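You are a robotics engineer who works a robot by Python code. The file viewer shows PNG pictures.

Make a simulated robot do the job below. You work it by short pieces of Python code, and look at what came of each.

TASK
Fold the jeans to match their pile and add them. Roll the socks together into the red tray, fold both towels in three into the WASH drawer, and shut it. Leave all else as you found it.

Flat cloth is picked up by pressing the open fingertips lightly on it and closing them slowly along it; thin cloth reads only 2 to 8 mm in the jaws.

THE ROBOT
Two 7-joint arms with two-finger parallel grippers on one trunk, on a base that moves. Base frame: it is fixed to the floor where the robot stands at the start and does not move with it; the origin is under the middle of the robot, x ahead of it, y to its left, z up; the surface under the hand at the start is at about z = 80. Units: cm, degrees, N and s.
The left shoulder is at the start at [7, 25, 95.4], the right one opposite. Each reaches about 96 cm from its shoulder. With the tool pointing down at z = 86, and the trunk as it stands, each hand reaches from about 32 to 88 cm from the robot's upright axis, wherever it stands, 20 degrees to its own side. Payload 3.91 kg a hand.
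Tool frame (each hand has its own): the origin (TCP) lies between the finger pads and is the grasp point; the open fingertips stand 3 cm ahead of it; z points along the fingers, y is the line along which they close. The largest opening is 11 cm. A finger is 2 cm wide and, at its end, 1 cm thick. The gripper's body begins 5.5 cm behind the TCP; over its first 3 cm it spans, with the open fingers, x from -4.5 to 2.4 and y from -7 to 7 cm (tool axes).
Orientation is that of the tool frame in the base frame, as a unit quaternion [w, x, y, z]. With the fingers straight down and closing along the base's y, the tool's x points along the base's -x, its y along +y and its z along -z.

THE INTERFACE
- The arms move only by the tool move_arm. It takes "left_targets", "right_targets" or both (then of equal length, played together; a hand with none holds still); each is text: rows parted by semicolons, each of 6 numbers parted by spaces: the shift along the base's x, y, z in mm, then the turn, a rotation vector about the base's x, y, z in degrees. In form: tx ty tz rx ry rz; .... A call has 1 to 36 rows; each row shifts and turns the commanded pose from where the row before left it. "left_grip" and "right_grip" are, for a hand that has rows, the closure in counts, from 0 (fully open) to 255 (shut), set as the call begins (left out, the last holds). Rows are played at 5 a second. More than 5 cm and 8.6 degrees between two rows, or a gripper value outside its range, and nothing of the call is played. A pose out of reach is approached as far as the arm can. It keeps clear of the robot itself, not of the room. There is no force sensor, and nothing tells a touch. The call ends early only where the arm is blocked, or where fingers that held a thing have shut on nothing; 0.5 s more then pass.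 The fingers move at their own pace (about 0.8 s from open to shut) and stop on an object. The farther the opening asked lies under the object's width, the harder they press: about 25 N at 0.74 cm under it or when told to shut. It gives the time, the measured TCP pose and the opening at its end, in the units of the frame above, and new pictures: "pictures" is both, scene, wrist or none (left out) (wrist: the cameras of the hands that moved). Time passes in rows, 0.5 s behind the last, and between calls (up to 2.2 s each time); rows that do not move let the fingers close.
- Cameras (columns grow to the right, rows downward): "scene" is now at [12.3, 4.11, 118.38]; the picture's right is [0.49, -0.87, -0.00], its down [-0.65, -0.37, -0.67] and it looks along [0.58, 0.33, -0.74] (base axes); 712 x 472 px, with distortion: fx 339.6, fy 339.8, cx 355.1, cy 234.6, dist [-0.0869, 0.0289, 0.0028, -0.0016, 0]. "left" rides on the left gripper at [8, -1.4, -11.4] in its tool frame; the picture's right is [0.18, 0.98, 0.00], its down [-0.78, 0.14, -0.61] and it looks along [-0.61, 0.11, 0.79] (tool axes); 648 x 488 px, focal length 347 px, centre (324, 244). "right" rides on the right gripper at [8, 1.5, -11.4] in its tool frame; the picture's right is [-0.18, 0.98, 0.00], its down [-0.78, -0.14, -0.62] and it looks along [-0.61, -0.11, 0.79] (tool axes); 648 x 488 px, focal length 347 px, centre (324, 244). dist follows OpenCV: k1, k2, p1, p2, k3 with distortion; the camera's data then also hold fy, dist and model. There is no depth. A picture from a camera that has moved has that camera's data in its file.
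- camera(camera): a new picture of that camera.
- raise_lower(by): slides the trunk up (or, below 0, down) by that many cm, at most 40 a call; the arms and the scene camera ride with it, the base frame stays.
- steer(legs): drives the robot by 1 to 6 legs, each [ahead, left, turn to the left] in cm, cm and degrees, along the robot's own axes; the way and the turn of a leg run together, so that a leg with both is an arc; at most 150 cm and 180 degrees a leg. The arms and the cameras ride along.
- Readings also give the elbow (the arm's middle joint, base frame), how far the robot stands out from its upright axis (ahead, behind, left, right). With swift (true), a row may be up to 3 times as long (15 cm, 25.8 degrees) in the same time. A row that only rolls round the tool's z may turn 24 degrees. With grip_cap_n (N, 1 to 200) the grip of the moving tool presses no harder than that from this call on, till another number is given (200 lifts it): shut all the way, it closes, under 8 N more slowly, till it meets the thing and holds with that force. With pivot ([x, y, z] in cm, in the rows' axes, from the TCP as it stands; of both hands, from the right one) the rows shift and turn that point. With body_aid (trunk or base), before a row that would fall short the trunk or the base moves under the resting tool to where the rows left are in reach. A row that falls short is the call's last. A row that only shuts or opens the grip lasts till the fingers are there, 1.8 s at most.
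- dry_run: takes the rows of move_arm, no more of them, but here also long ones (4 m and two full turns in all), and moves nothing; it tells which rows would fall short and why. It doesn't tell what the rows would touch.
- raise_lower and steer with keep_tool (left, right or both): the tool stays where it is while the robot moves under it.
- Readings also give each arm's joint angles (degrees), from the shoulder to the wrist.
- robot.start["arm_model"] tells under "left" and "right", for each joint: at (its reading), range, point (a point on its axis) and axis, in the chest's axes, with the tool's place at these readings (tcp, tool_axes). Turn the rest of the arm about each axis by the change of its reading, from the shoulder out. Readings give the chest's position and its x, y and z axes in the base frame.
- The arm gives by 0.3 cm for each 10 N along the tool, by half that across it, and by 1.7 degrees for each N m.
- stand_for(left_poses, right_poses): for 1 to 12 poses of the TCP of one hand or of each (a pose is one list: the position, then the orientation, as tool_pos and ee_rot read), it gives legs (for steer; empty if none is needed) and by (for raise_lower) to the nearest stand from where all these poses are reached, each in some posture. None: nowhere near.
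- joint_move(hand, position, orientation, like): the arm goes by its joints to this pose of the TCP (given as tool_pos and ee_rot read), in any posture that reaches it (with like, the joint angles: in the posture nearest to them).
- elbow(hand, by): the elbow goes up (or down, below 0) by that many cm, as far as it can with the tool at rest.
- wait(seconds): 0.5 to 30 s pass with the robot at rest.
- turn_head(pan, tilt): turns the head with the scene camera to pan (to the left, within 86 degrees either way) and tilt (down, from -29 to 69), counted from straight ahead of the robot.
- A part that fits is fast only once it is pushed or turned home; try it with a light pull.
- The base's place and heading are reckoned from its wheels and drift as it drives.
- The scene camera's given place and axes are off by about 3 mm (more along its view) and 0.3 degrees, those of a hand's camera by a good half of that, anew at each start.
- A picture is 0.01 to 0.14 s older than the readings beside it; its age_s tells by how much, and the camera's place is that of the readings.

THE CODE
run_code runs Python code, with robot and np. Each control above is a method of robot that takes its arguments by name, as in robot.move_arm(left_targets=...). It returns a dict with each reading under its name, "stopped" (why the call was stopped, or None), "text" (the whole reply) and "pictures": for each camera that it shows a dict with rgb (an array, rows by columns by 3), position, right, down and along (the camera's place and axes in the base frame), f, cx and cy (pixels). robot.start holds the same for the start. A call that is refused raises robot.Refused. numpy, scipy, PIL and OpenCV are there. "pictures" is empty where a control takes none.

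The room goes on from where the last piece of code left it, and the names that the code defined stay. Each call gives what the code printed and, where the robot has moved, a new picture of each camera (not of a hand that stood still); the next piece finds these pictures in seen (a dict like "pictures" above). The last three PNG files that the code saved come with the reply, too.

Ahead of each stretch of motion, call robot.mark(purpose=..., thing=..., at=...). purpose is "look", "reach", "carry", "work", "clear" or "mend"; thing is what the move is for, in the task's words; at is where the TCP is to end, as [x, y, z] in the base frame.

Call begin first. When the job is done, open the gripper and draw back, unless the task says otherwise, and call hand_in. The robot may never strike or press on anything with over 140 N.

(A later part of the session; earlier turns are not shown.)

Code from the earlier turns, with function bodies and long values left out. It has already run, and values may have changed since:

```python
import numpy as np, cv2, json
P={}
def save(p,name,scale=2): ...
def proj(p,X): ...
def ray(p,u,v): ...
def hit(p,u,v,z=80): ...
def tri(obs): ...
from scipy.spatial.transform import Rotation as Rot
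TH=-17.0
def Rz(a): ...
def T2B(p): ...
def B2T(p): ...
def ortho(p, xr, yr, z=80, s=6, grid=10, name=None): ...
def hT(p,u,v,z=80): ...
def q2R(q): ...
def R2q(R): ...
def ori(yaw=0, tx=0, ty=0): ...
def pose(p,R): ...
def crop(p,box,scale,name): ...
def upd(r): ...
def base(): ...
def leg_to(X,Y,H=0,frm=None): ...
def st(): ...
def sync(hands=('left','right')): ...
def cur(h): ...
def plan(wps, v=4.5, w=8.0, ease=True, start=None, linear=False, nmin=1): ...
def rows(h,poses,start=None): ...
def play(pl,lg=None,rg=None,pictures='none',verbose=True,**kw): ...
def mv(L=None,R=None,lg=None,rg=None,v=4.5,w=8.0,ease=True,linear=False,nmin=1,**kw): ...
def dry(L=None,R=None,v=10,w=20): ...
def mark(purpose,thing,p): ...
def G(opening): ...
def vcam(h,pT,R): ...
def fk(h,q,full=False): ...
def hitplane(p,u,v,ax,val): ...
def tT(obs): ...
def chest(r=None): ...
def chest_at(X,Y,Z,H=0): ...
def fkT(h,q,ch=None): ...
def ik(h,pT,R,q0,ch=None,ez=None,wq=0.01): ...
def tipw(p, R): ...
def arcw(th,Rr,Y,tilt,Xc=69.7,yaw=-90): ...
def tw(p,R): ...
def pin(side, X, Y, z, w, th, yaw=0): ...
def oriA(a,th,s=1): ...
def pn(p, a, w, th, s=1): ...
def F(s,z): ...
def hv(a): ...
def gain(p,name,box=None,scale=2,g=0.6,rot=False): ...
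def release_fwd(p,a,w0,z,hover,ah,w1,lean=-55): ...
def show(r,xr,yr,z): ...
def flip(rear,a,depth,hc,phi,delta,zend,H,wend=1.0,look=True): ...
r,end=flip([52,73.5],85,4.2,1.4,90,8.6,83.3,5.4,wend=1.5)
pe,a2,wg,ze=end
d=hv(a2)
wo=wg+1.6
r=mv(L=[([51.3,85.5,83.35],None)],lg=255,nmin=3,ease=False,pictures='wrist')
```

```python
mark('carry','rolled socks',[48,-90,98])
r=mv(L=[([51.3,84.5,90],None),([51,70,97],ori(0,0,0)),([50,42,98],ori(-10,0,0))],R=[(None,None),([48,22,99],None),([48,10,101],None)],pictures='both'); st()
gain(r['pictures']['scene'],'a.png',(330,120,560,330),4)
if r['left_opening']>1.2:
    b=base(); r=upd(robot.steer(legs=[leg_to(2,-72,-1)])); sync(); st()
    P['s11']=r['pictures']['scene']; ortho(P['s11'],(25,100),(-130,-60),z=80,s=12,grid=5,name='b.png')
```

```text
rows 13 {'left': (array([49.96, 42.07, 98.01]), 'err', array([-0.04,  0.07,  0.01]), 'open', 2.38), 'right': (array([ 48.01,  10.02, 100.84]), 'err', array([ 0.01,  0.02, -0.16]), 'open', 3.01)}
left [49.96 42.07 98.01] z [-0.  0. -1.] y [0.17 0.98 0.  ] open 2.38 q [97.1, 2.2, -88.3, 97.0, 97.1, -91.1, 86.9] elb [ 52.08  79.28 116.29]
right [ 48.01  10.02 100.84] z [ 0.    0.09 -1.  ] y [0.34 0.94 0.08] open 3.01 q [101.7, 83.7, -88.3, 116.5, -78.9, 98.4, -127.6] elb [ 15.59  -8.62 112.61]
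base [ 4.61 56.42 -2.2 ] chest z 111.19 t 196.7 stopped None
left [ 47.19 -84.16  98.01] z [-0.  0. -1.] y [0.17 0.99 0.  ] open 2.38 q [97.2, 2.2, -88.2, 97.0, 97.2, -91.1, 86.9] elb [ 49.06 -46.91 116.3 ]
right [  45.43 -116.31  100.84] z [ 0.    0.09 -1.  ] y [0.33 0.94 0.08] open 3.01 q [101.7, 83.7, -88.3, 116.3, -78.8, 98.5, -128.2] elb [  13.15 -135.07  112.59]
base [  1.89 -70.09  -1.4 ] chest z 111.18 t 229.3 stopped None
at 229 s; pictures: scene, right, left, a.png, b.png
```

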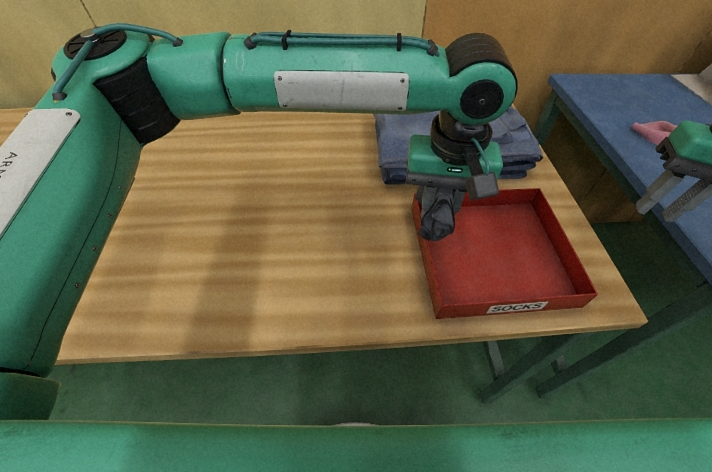

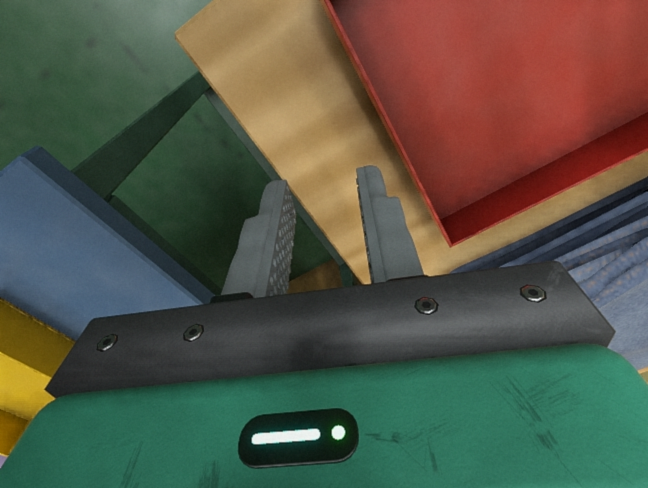

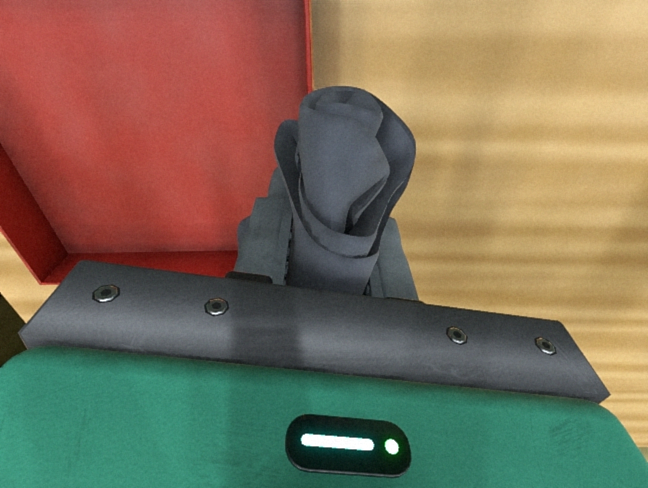

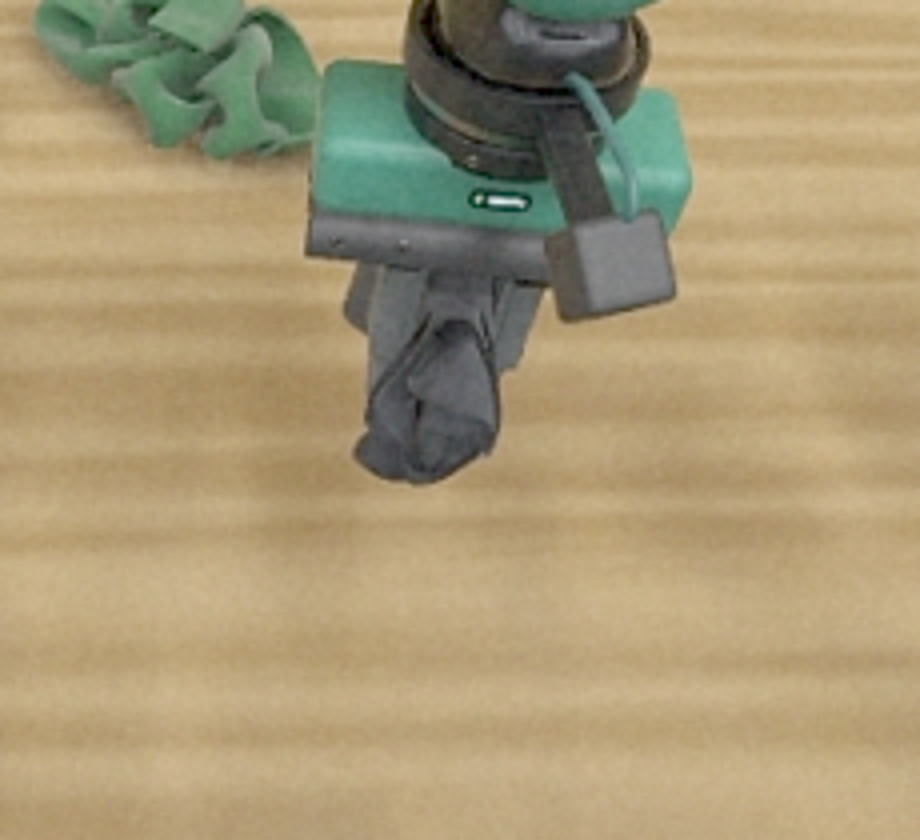

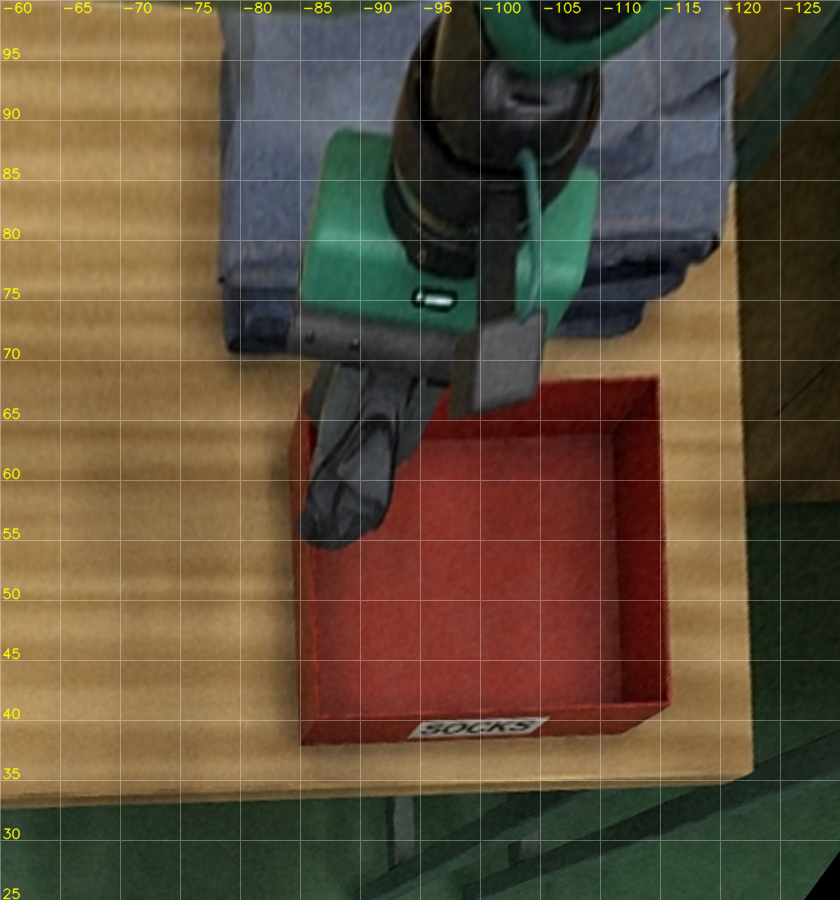

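```python
mark('carry','rolled socks into the red tray',[51,-97,84])
Lw=[([50.5,-94,95],ori(-5,0,0)),([51,-96.5,89],ori(0,0,0)),([51,-97,83.9],ori(0,0,0))]
Rw=[([43,-124,102],None),([42,-127,103],None),(None,None)]
d=dry(L=Lw,R=Rw,v=5,w=8)
if 'every row' in d['text']:
    r=mv(L=Lw,R=Rw,v=2.8)
    mark('clear','rolled socks',[50,-80,101])
    r=mv(L=[(None,None)],lg=G(6.5),nmin=3,grip_cap_n=200)
    r=mv(L=[([51,-97,92],None),([51,-96,97],None)],v=2.5,pictures='both'); st()
    gain(r['pictures']['left'],'a.png',None,2)
```

```text
dry n= 5 every row is in reach
rows 10 {'left': (array([ 50.97, -96.92,  83.98]), 'err', array([-0.03,  0.08,  0.08]), 'open', 2.38), 'right': (array([  41.96, -126.97,  103.11]), 'err', array([-0.04,  0.03,  0.11]), 'open', 3.01)}
rows 3 {'left': (array([ 50.98, -96.92,  83.96]), 'err', array([-0.02,  0.08,  0.06]), 'open', 6.53)}
rows 7 {'left': (array([ 51.01, -95.97,  97.  ]), 'err', array([0.01, 0.03, 0.  ]), 'open', 6.53)}
left [ 51.01 -95.97  97.  ] z [ 0. -0. -1.] y [ 0.  1. -0.] open 6.53 q [96.6, -15.0, -89.4, 70.6, 96.1, -90.7, 87.1] elb [ 46.84 -58.78 115.4 ]
right [  41.97 -126.97  103.12] z [ 0.    0.09 -1.  ] y [0.33 0.94 0.08] open 3.01 q [102.0, 92.7, -83.9, 108.4, -79.9, 105.7, -144.4] elb [   7.01 -135.47  111.21]
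base [  1.89 -70.08  -1.4 ] chest z 110.91 t 235.5 stopped None
at 236 s; pictures: scene, right, left, a.png
```

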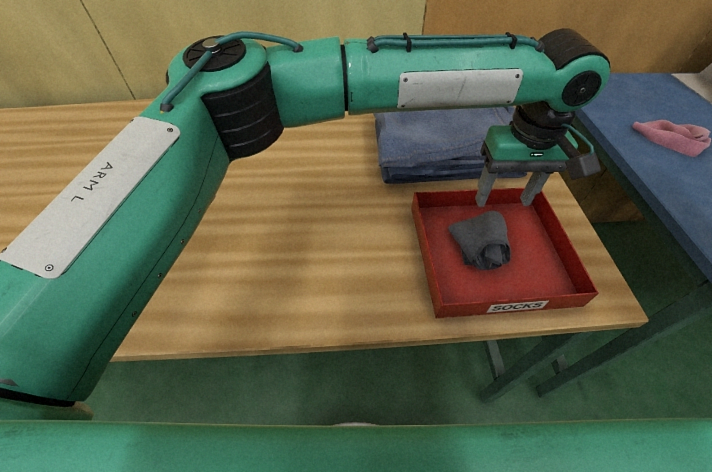

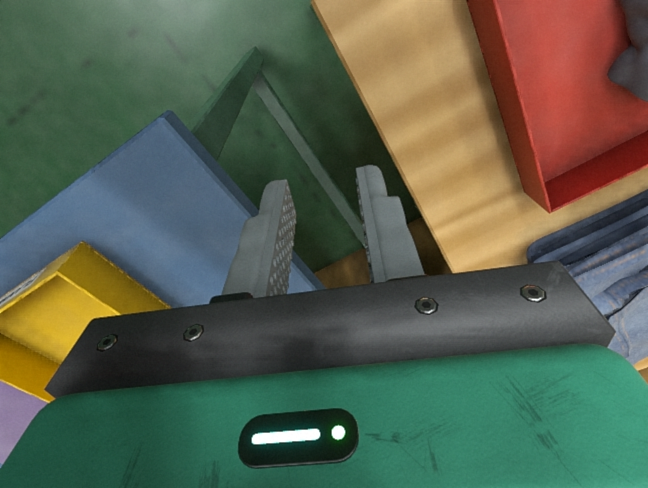

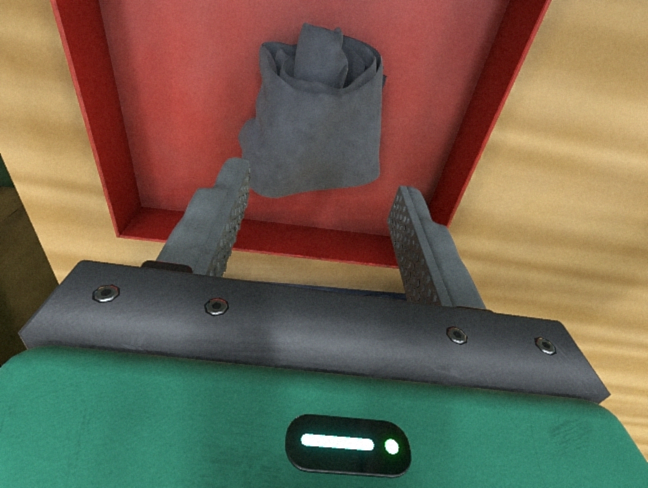

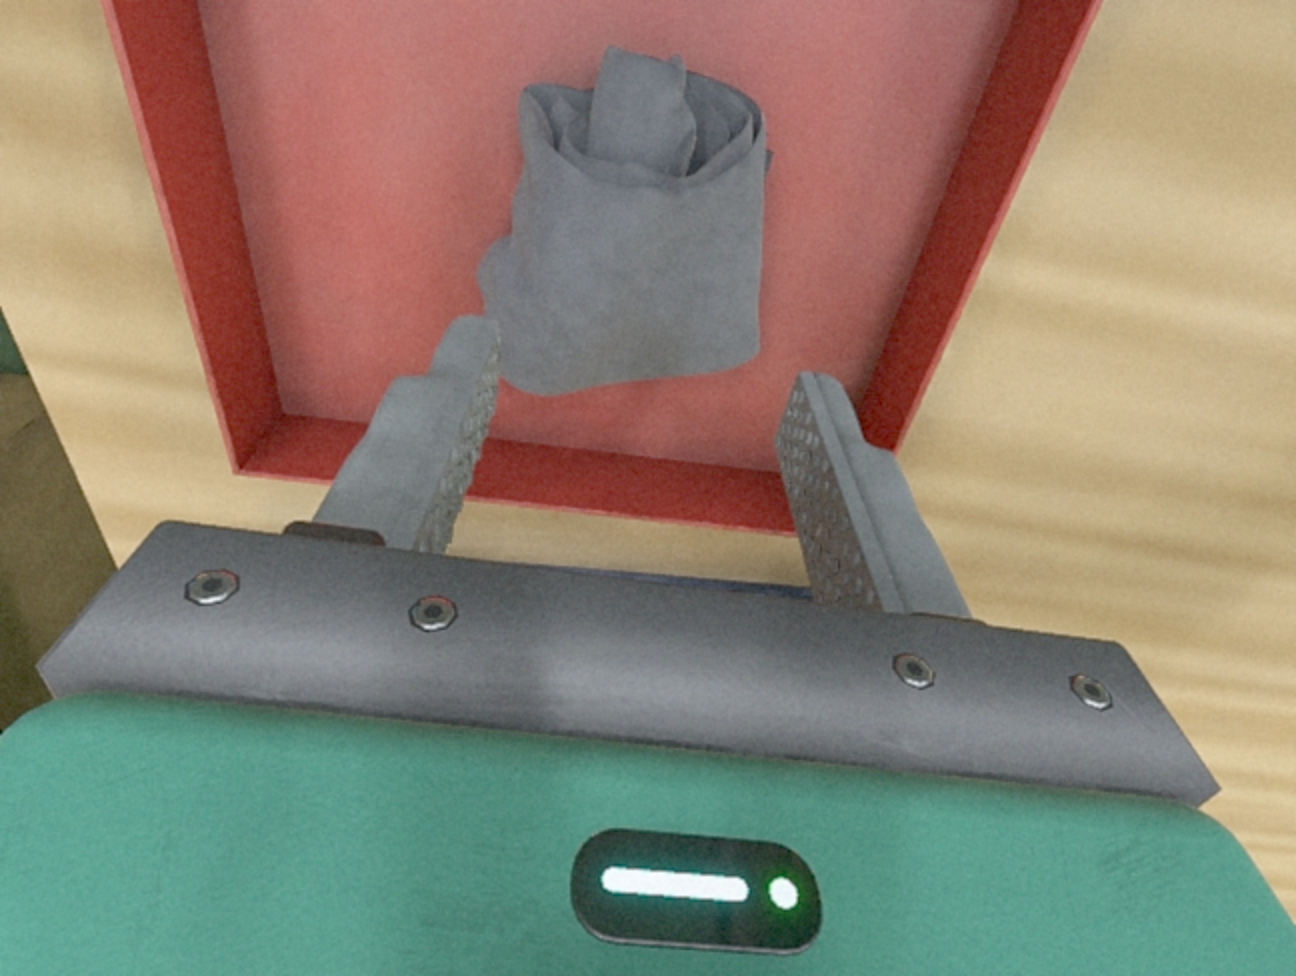

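```python
mark('reach','towels',[68,75,106])
r=mv(L=[([52,-80,103],None),([60,-48,106],ori(0,0,0))],R=[([48,-115,105],None),([58,-98,106],ori(0,0,0))],lg=G(4),rg=G(4))
r=upd(robot.steer(legs=[leg_to(8,54,0)])); sync(); st()
P['s12']=r['pictures']['scene']; ortho(P['s12'],(25,115),(10,100),z=80,s=11,grid=5,name='b.png'); crop(P['s12'],(170,80,450,220),5,'a.png')
```

```text
rows 13 {'left': (array([ 59.98, -47.98, 105.99]), 'err', array([-0.02,  0.02, -0.01]), 'open', 4.03), 'right': (array([ 57.97, -97.94, 106.15]), 'err', array([-0.03,  0.06,  0.15]), 'open', 4.01)}
left [ 65.08  79.54 106.01] z [-0. -0. -1.] y [-0.03  1.   -0.  ] open 4.03 q [100.2, 46.3, -82.7, 100.8, 99.8, -103.0, 57.4] elb [ 42.67 108.11 116.59]
right [ 64.91  29.56 106.1 ] z [-0. -0. -1.] y [-0.04  1.   -0.  ] open 4.01 q [102.9, 49.7, -85.9, 102.1, -78.9, 101.7, -127.7] elb [ 41.83   1.39 117.5 ]
base [ 7.76 54.87  0.7 ] chest z 111.19 t 245.7 stopped None
at 246 s; pictures: scene, right, left, b.png, a.png
```

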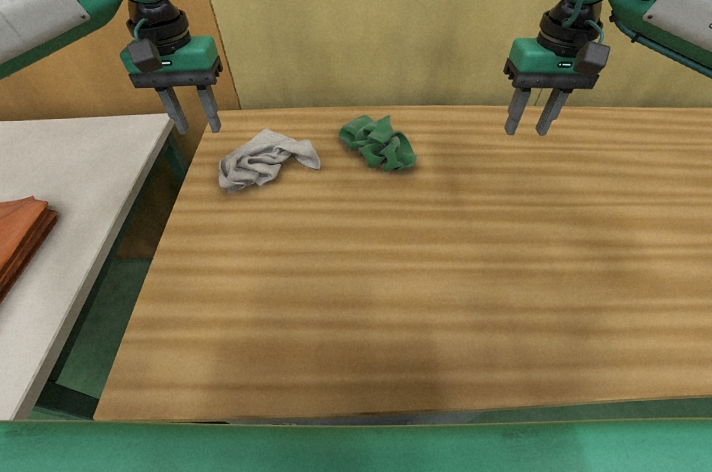

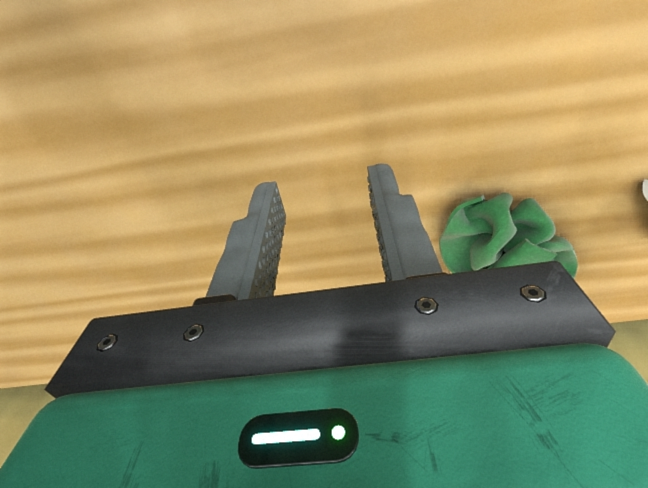

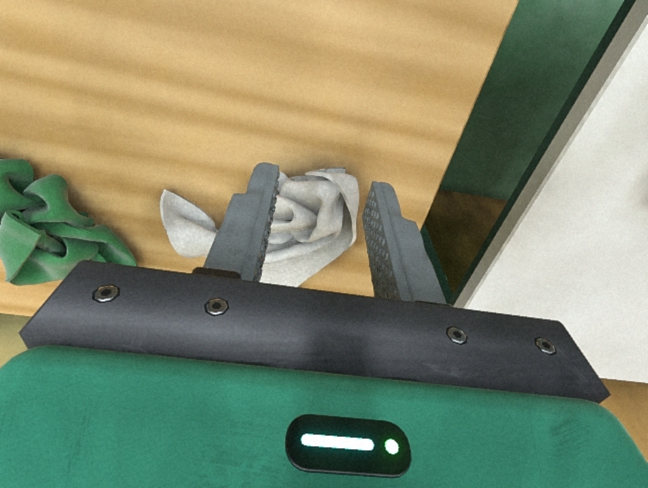

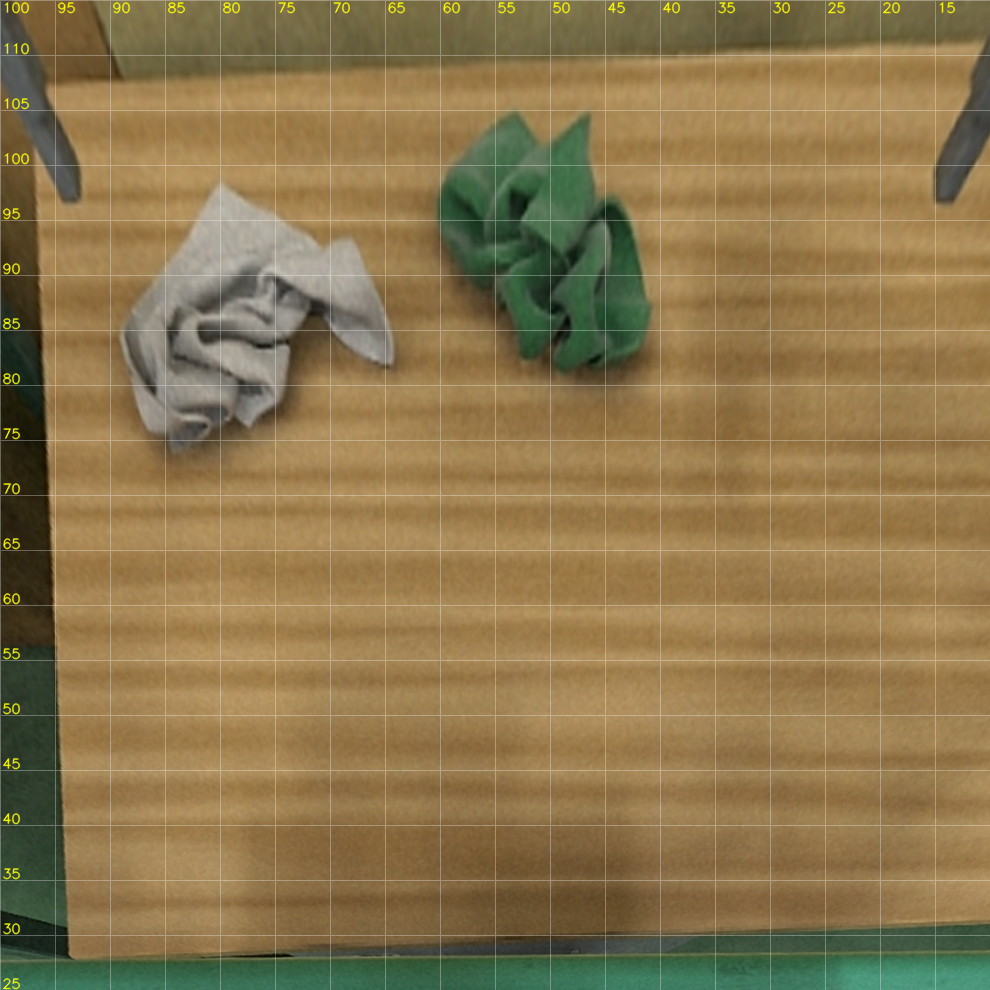

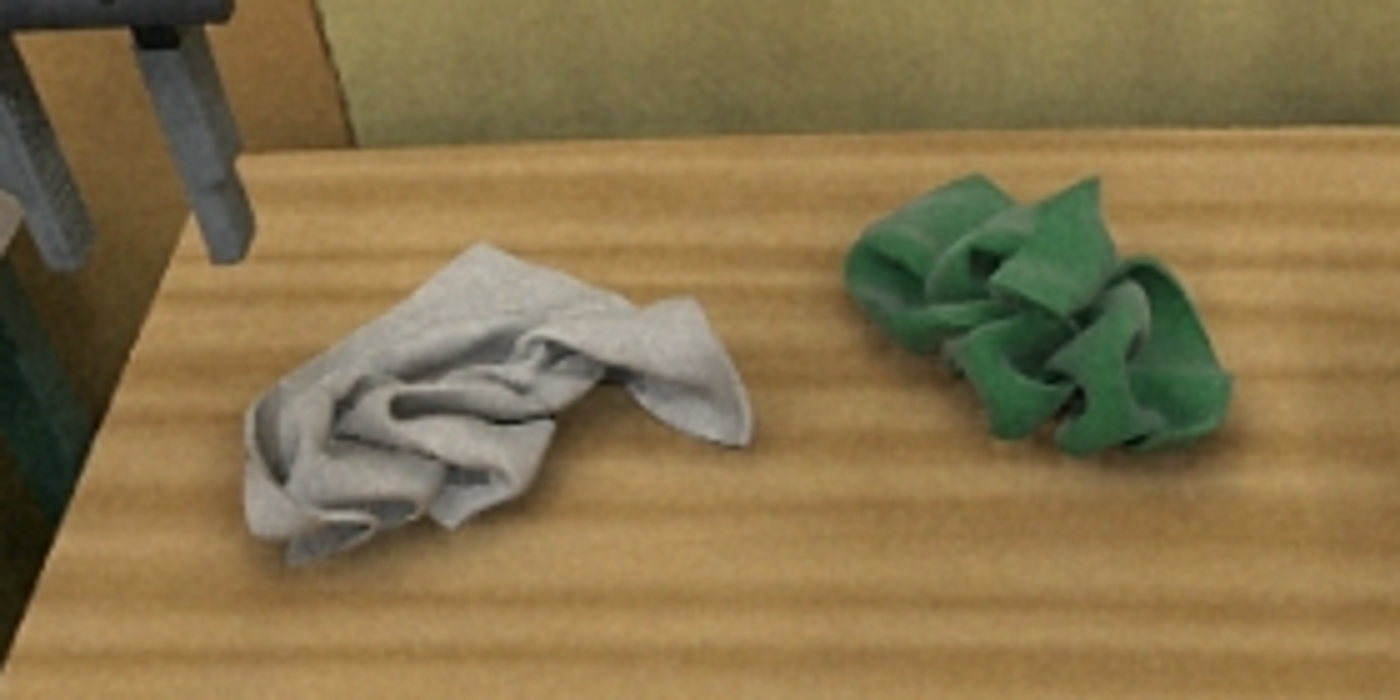

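```python
def edge_fit(p,pts):
    E=np.array([hT(p,*uv) for uv in pts]); k=np.polyfit(E[:,1],E[:,0],1); return E,-np.degrees(np.arctan(k[0]))
E,a1=edge_fit(P['s12'],[(225,111),(350,108),(480,106),(650,107)]); print(E,a1)
TH+=2.0
print([hT(P['s12'],*uv) for uv in [(94,420),(219,111.5),(500,408),(700,398)]]); st()
mark('reach','white towel',[82,75,100])
r=mv(L=[([83,77,101],ori(0,0,0))],R=[([84,46,103],ori(0,0,-8))],lg=G(7),rg=G(7),pictures='both'); st()
P['l13']=r['pictures']['left'];P['r13']=r['pictures']['right'];P['s13']=r['pictures']['scene']
gain(P['l13'],'a.png',(60,0,560,300),3,1); gain(P['r13'],'b.png',(100,0,600,300),3,.7)
```

```text
[[106.99  93.44  80.  ]
 [108.09  57.47  80.  ]
 [110.36  19.32  80.  ]
 [113.41 -35.62  80.  ]] 2.9237841785002017
[array([31.1 , 92.32, 80.  ]), array([110.04,  91.37,  80.  ]), array([31.48, 32.99, 80.  ]), array([31.34,  1.36, 80.  ])]
left [ 67.81  77.22 106.01] z [-0. -0. -1.] y [ 0.  1. -0.] open 4.03 q [100.2, 46.3, -82.7, 100.8, 99.8, -103.0, 57.4] elb [ 46.41 106.55 116.59]
right [ 65.91  27.28 106.1 ] z [-0. -0. -1.] y [-0.  1. -0.] open 4.01 q [102.9, 49.7, -85.9, 102.1, -78.9, 101.7, -127.7] elb [ 41.85  -0.07 117.5 ]
base [ 9.67 54.56 -1.3 ] chest z 111.19 t 245.7 stopped None
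rows 7 {'left': (array([ 83.02,  77.06, 100.96]), 'err', array([ 0.02,  0.06, -0.04]), 'open', 7.03), 'right': (array([ 84.02,  46.11, 103.08]), 'err', array([0.02, 0.11, 0.08]), 'open', 7.01)}
left [ 83.02  77.06 100.96] z [ 0. -0. -1.] y [ 0.  1. -0.] open 7.03 q [95.6, 31.8, -85.9, 68.3, 91.8, -98.0, 38.3] elb [ 52.45  98.23 114.9 ]
right [ 84.02  46.11 103.08] z [ 0.14 -0.01 -0.99] y [ 0.    1.   -0.01] open 7.01 q [98.8, 14.6, -88.4, 62.8, -90.4, 91.9, -133.3] elb [ 54.43  20.61 117.42]
base [ 9.66 54.55 -1.3 ] chest z 111.31 t 247.6 stopped None
at 248 s; pictures: scene, right, left, a.png, b.png
```

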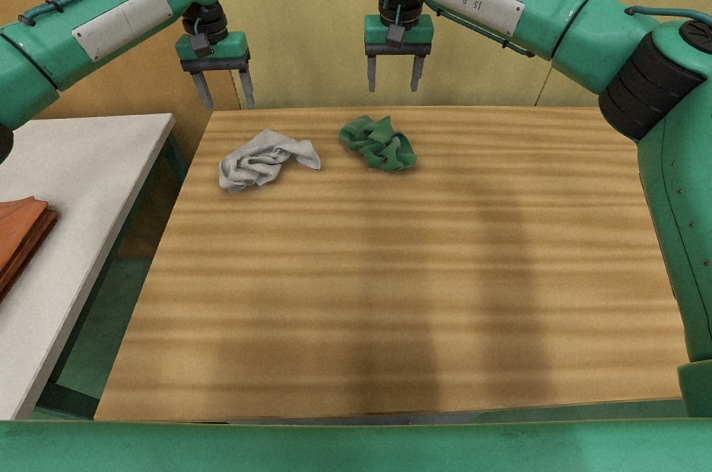

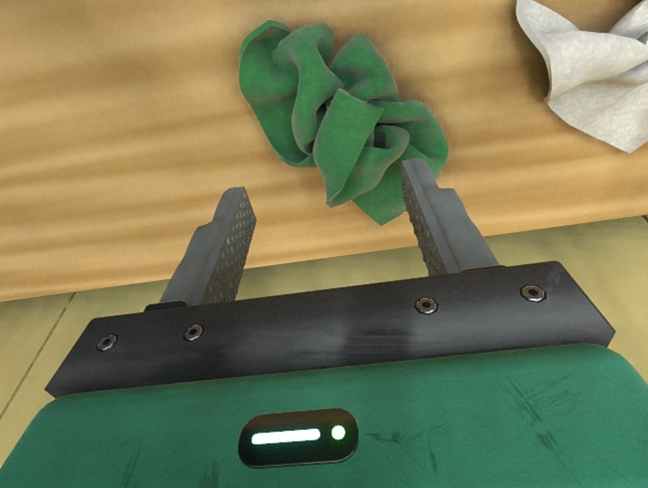

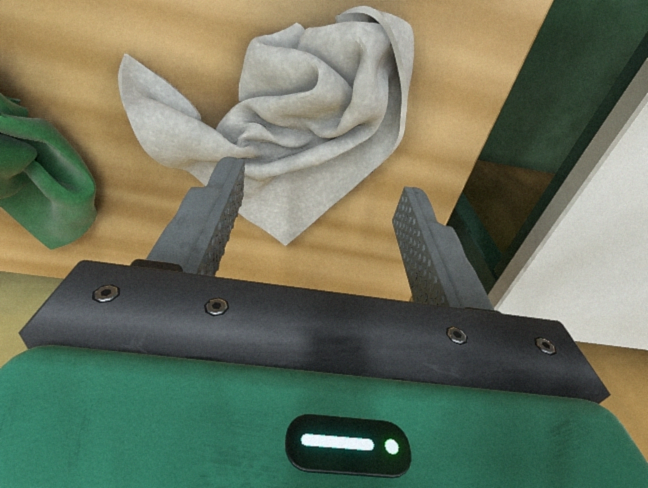

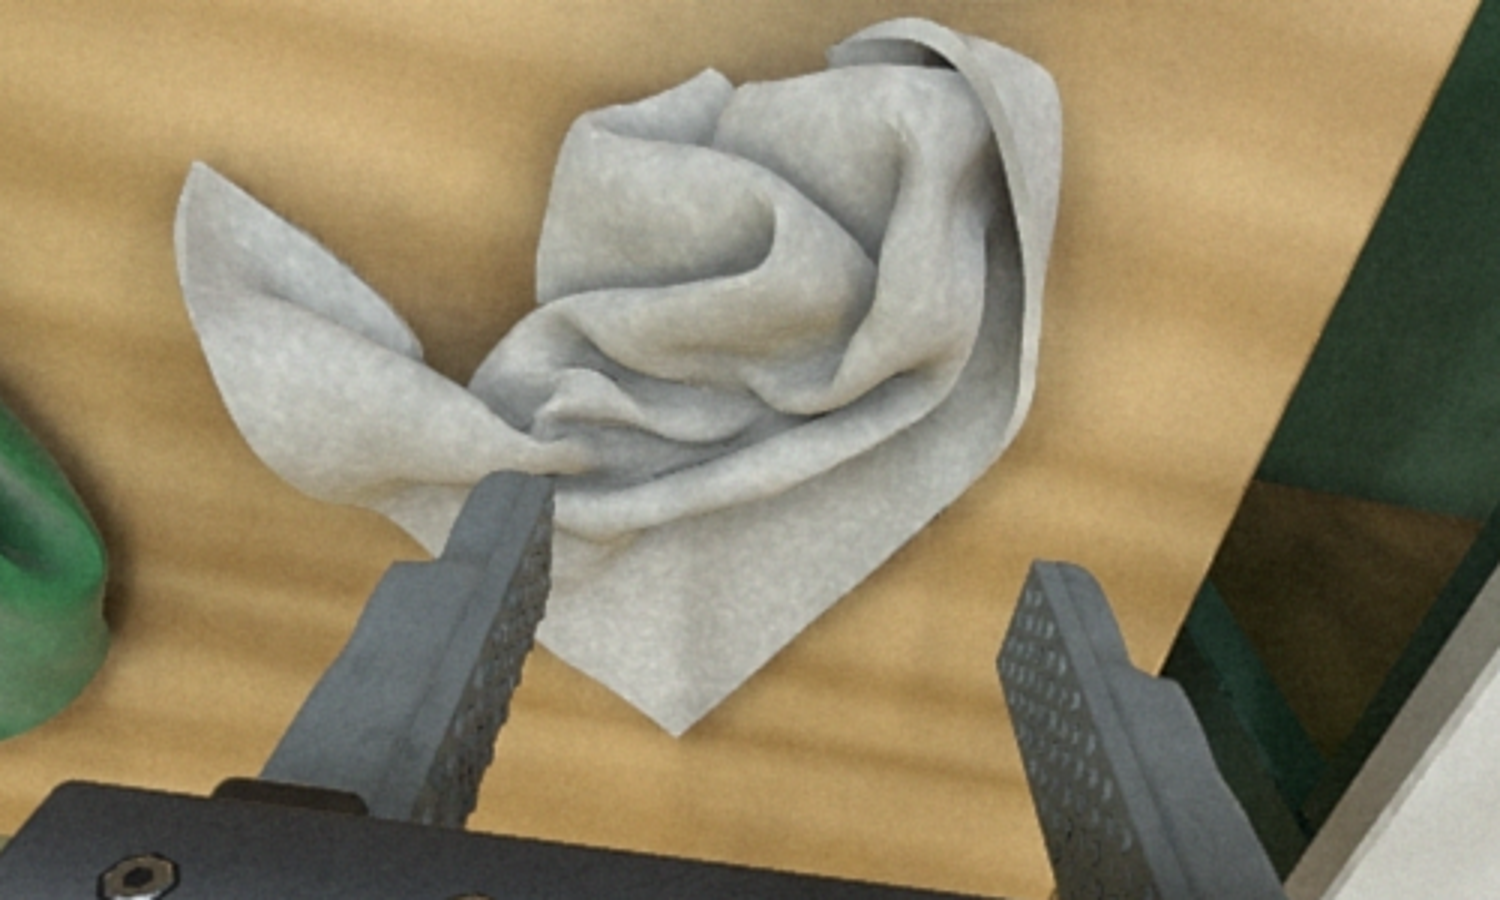

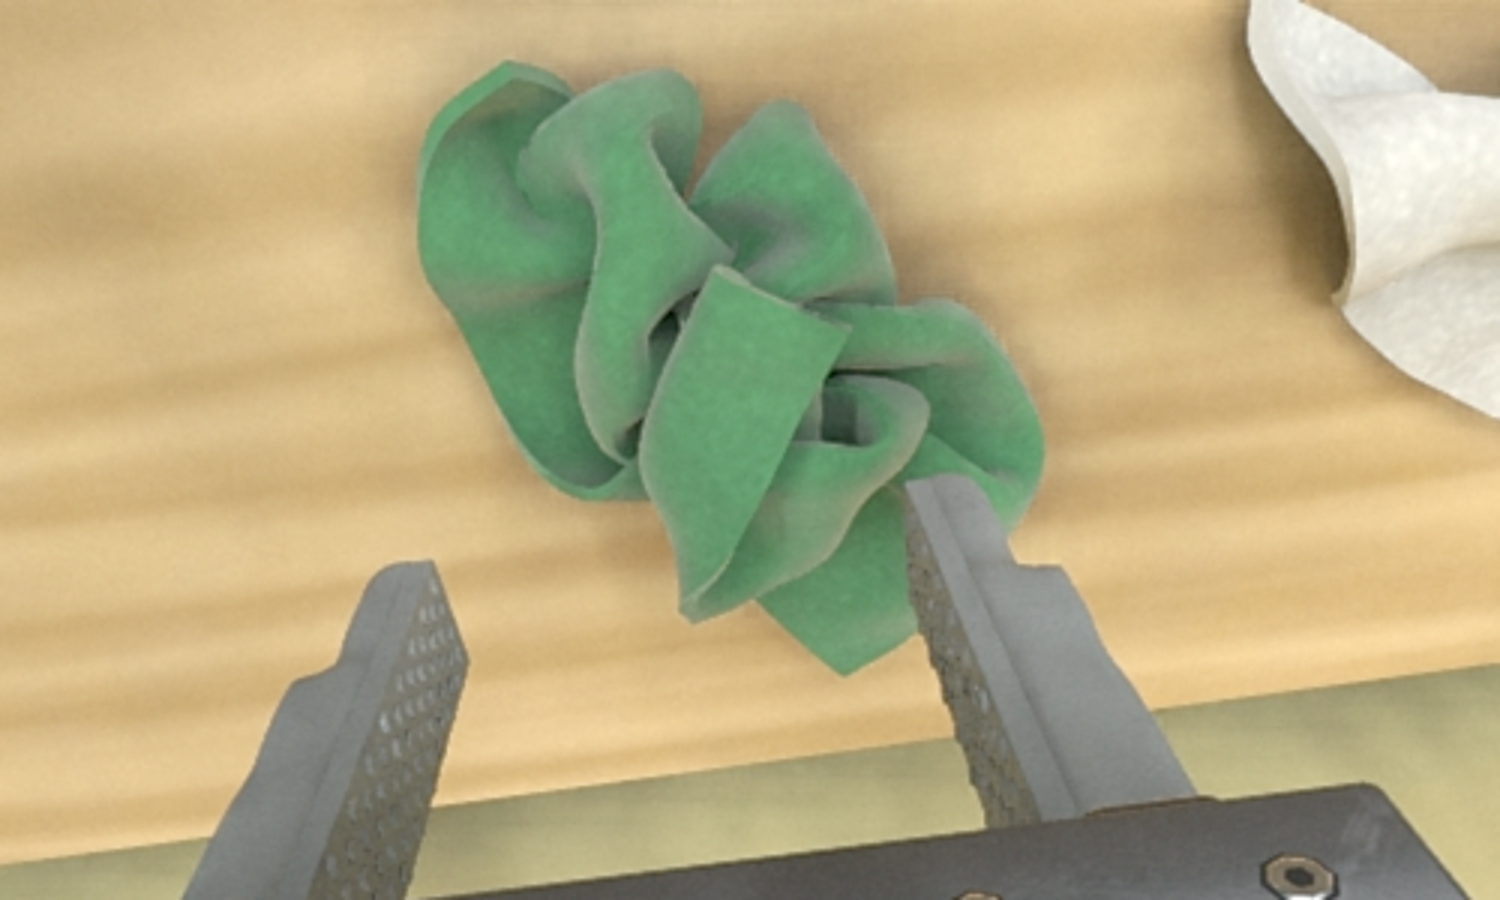

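```python
s,l,rr=P['s13'],P['l13'],P['r13']
crop(s,(210,110,330,200),10,'c.png')
print('A',tT([(l,286,245.5),(s,266.5,128.5),(rr,630,153)]))
print('B',tT([(l,126,53.5),(s,319,169)]))
print('C',tT([(l,297,23),(s,260,185.5)]))
print('Gfar',tT([(rr,382,225),(s,366,115),(l,51,249)]))
print('Gtop1',tT([(rr,331,207),(s,389,115.5)]))
print('Gtop2',tT([(rr,383,109),(s,368,137)]))
print('Gtop3',tT([(rr,340,89),(s,383,143)]))
ortho(l,(70,108),(52,95),z=80.5,s=24,grid=5,name='a.png');ortho(rr,(75,112),(30,70),z=82,s=24,grid=5,name='b.png');
```

```text
A (array([99.15, 75.84, 81.85]), [array([ 1.9, -2.3]), array([-0.4, -2.1]), array([-3.8, -1.6])])
B (array([82.73, 61.2 , 81.33]), [array([ 2.4, -1.3]), array([ 0.7, -0.7])])
C (array([78.39, 74.29, 80.6 ]), [array([ 3., -1.]), array([ 1. , -0.4])])
Gfar (array([104.54,  49.76,  81.74]), [array([-3.5, -1. ]), array([-1.1, -1.7]), array([ 1.8, -2.1])])
Gtop1 (array([97.4 , 44.48, 85.63]), [array([-3.4, -0. ]), array([-1.4, -0.2])])
Gtop2 (array([87.5 , 50.26, 86.49]), [array([-4.3, -0.6]), array([-1.4, -0.5])])
Gtop3 (array([85.45, 47.05, 86.26]), [array([-5.4, -0.1]), array([-1.8, -0.3])])
at 248 s; pictures: c.png, a.png, b.png
```

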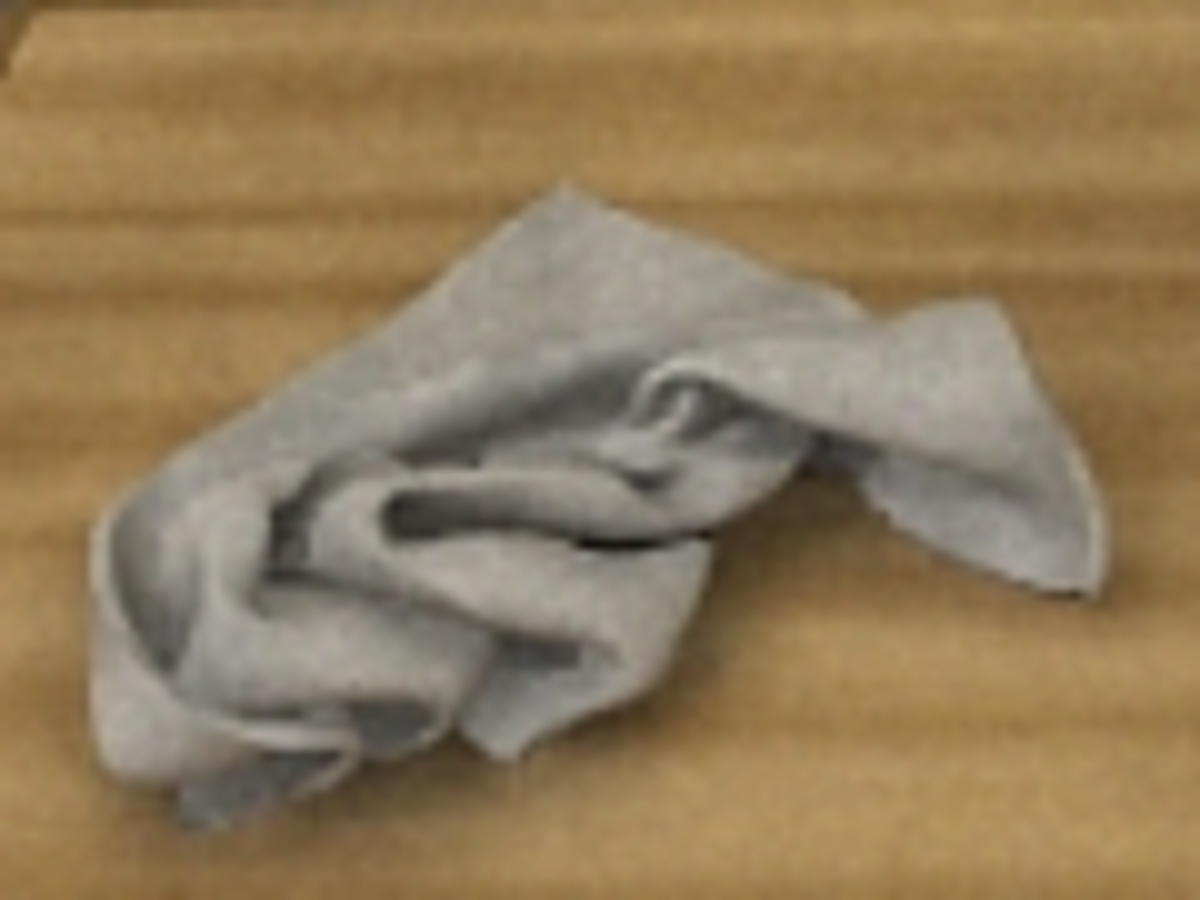

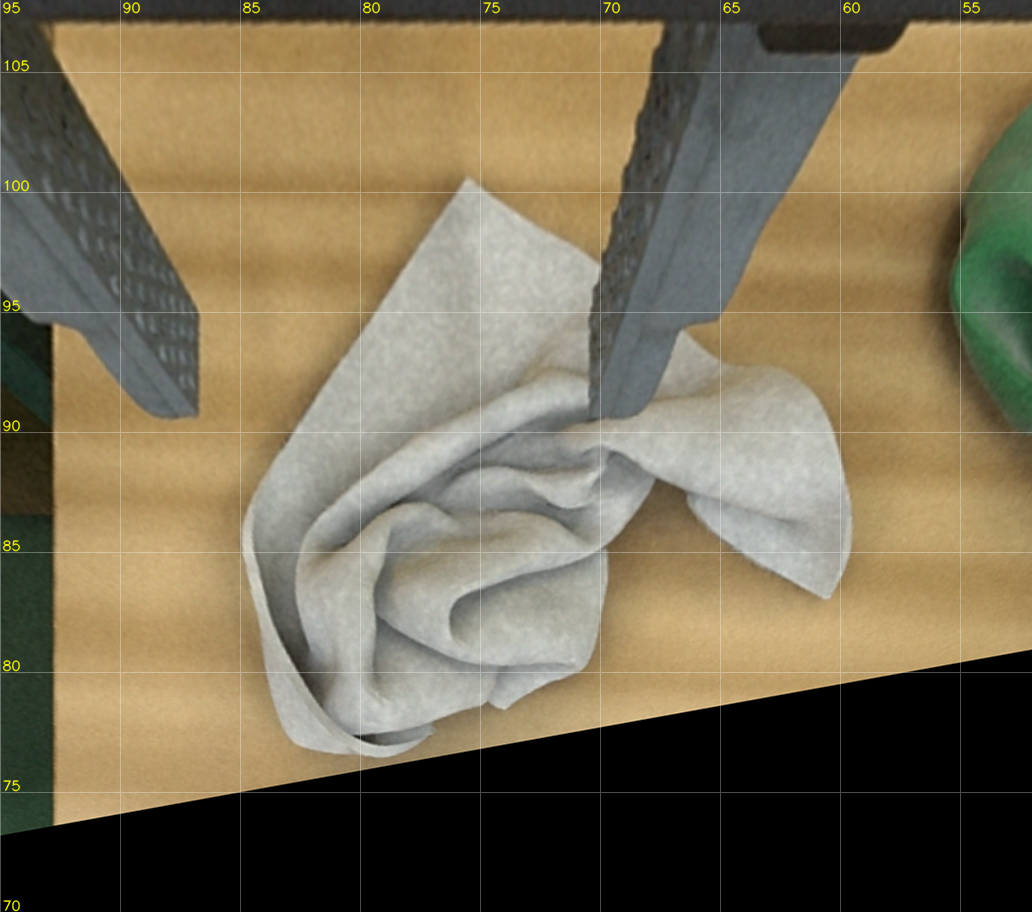

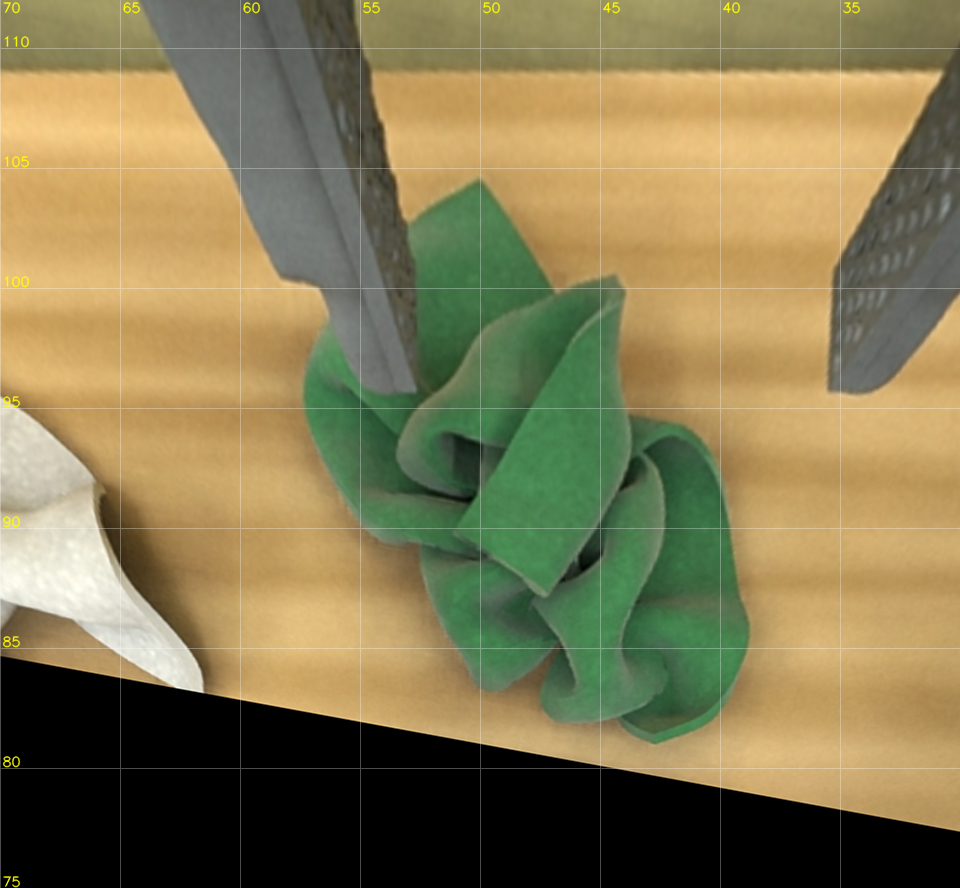

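```python
def oriB(b,lean,s=1):
    # fingers close across heading b; the fingers point toward heading b by 'lean' degrees; s=+1: camera on the side opposite to b
    d=np.array([np.cos(np.radians(b)),np.sin(np.radians(b)),0]); zz=np.array([0,0,1.]); t=np.radians(lean)
    z=d*np.sin(t)-zz*np.cos(t); y=s*np.cross(zz,d); x=np.cross(y,z)
    return Rot.from_euler('z',TH,degrees=True)*Rot.from_matrix(np.stack([x,y,z],1))
RA=oriB(8,28); RB=oriB(32,25)
Lw=[tw([96.5,75.1,87],RA),tw([98.3,75.3,82.5],RA)]; Rw=[tw([80,52,95],oriB(20,20)),tw([79,54,91],RB)]
d=dry(L=Lw+[tw([98.3,75.3,80.6],RA)],R=Rw+[Rw[-1]],v=5,w=8)
if 'every row' in d['text']:
    mark('reach','white towel, far corner',[97,75,83.3])
    r=mv(L=Lw,R=Rw,lg=G(6),rg=G(5.5))
    r=mv(L=[tw([98.3,75.3,80.6],RA)],R=[(None,None)],v=1,pictures='both'); st()
```

```text
dry n= 6 every row is in reach
rows 7 {'left': (array([96.96, 75.17, 85.1 ]), 'err', array([ 0.05,  0.06, -0.05]), 'open', 6.03), 'right': (array([77.95, 53.39, 93.74]), 'err', array([0.02, 0.07, 0.02]), 'open', 5.51)}
rows 2 {'left': (array([96.96, 75.17, 83.46]), 'err', array([0.05, 0.06, 0.21]), 'open', 6.03), 'right': (array([77.94, 53.38, 93.81]), 'err', array([0.01, 0.05, 0.09]), 'open', 5.51)}
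left [96.96 75.17 83.46] z [ 0.46  0.06 -0.88] y [-0.14  0.99 -0.01] open 6.03 q [82.3, 20.7, -91.9, 49.8, 67.7, -60.4, 45.6] elb [ 55.23  91.   106.  ]
right [77.94 53.38 93.81] z [ 0.35  0.22 -0.91] y [-0.53  0.85  0.  ] open 5.51 q [91.2, 21.1, -91.5, 88.2, -103.5, 68.4, -143.3] elb [ 53.62  16.25 111.99]
base [ 9.67 54.55 -1.3 ] chest z 111.15 t 250.3 stopped None
at 250 s; pictures: scene, right, left
```

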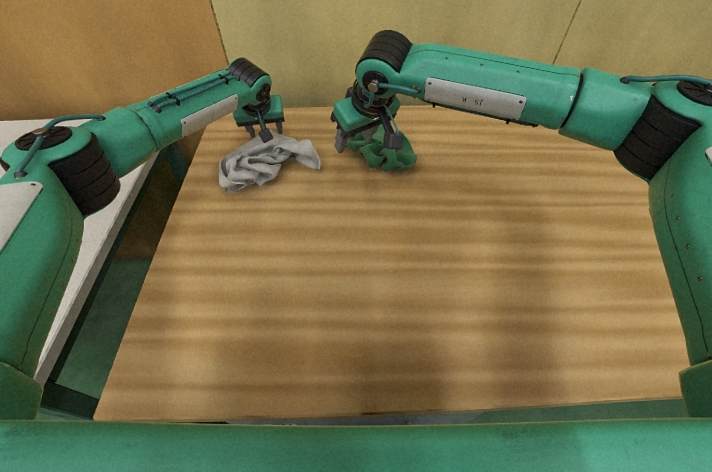

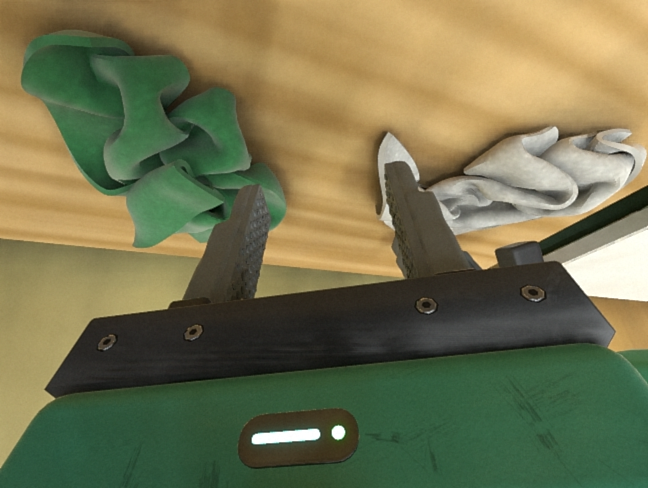

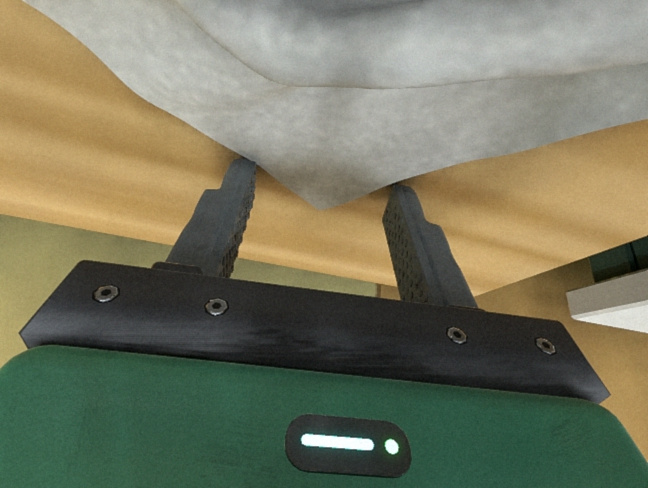

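```python
Bp,e=tT([(P['l13'],126,53.5),(P['s13'],319,169),(seen['right'],388,131)]); print(Bp,e)
mark('work','pinch the white towel',[97,75,83.3])
r=mv(L=[tw([98.2,75.3,80.65],RA)],lg=G(3),ease=False)
r=mv(L=[(None,None)],lg=255,nmin=2,ease=False,pictures='wrist')
gain(r['pictures']['left'],'a.png',None,2,1)
if r['left_opening']>0.15:
    RA2=ori(0,-22,-26)
    pb=Bp[:2]+hv(32)*2.6
    mark('reach','white towel, second corner',[*pb,83.3])
    r=mv(L=[tw([98,75.3,82.5],ori(4,-10,-28)),tw([97.5,75.3,84],RA2)],R=[tw([*(pb-hv(32)*2.5),87],RB),tw([*pb,82.5],RB)])
    r=mv(R=[tw([*pb,80.6],RB)],v=1,pictures='both'); st()
```

```text
[82.5  61.34 81.59] [array([ 2.3, -3.7]), array([-0.1, -0.8]), array([-2.9,  0.9])]
rows 1 {'left': (array([96.84, 75.07, 83.47]), 'err', array([ 0.03, -0.03,  0.17]), 'open', 2.83)}
rows 2 {'left': (array([96.86, 75.09, 83.46]), 'err', array([ 0.05, -0.02,  0.16]), 'open', 0.44)}
rows 5 {'left': (array([96.16, 76.38, 86.45]), 'err', array([-0.06, -0.01, -0.04]), 'open', 0.44), 'right': (array([83.65, 62.14, 85.27]), 'err', array([0.02, 0.09, 0.05]), 'open', 5.51)}
rows 2 {'right': (array([83.61, 62.15, 83.39]), 'err', array([-0.01,  0.1 ,  0.07]), 'open', 5.51)}
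left [96.2  76.39 86.48] z [ 0.43 -0.36 -0.83] y [ 0.09  0.93 -0.36] open 0.44 q [78.2, 28.7, -78.4, 51.9, 89.2, -55.5, 20.3] elb [ 52.89  96.27 104.3 ]
right [83.61 62.15 83.39] z [ 0.36  0.22 -0.91] y [-0.53  0.85  0.  ] open 5.51 q [83.0, 4.6, -94.8, 64.3, -107.1, 60.0, -148.8] elb [ 55.58  27.52 106.21]
base [ 9.67 54.55 -1.3 ] chest z 111.2 t 255.9 stopped None
at 256 s; pictures: scene, right, left, a.png
```

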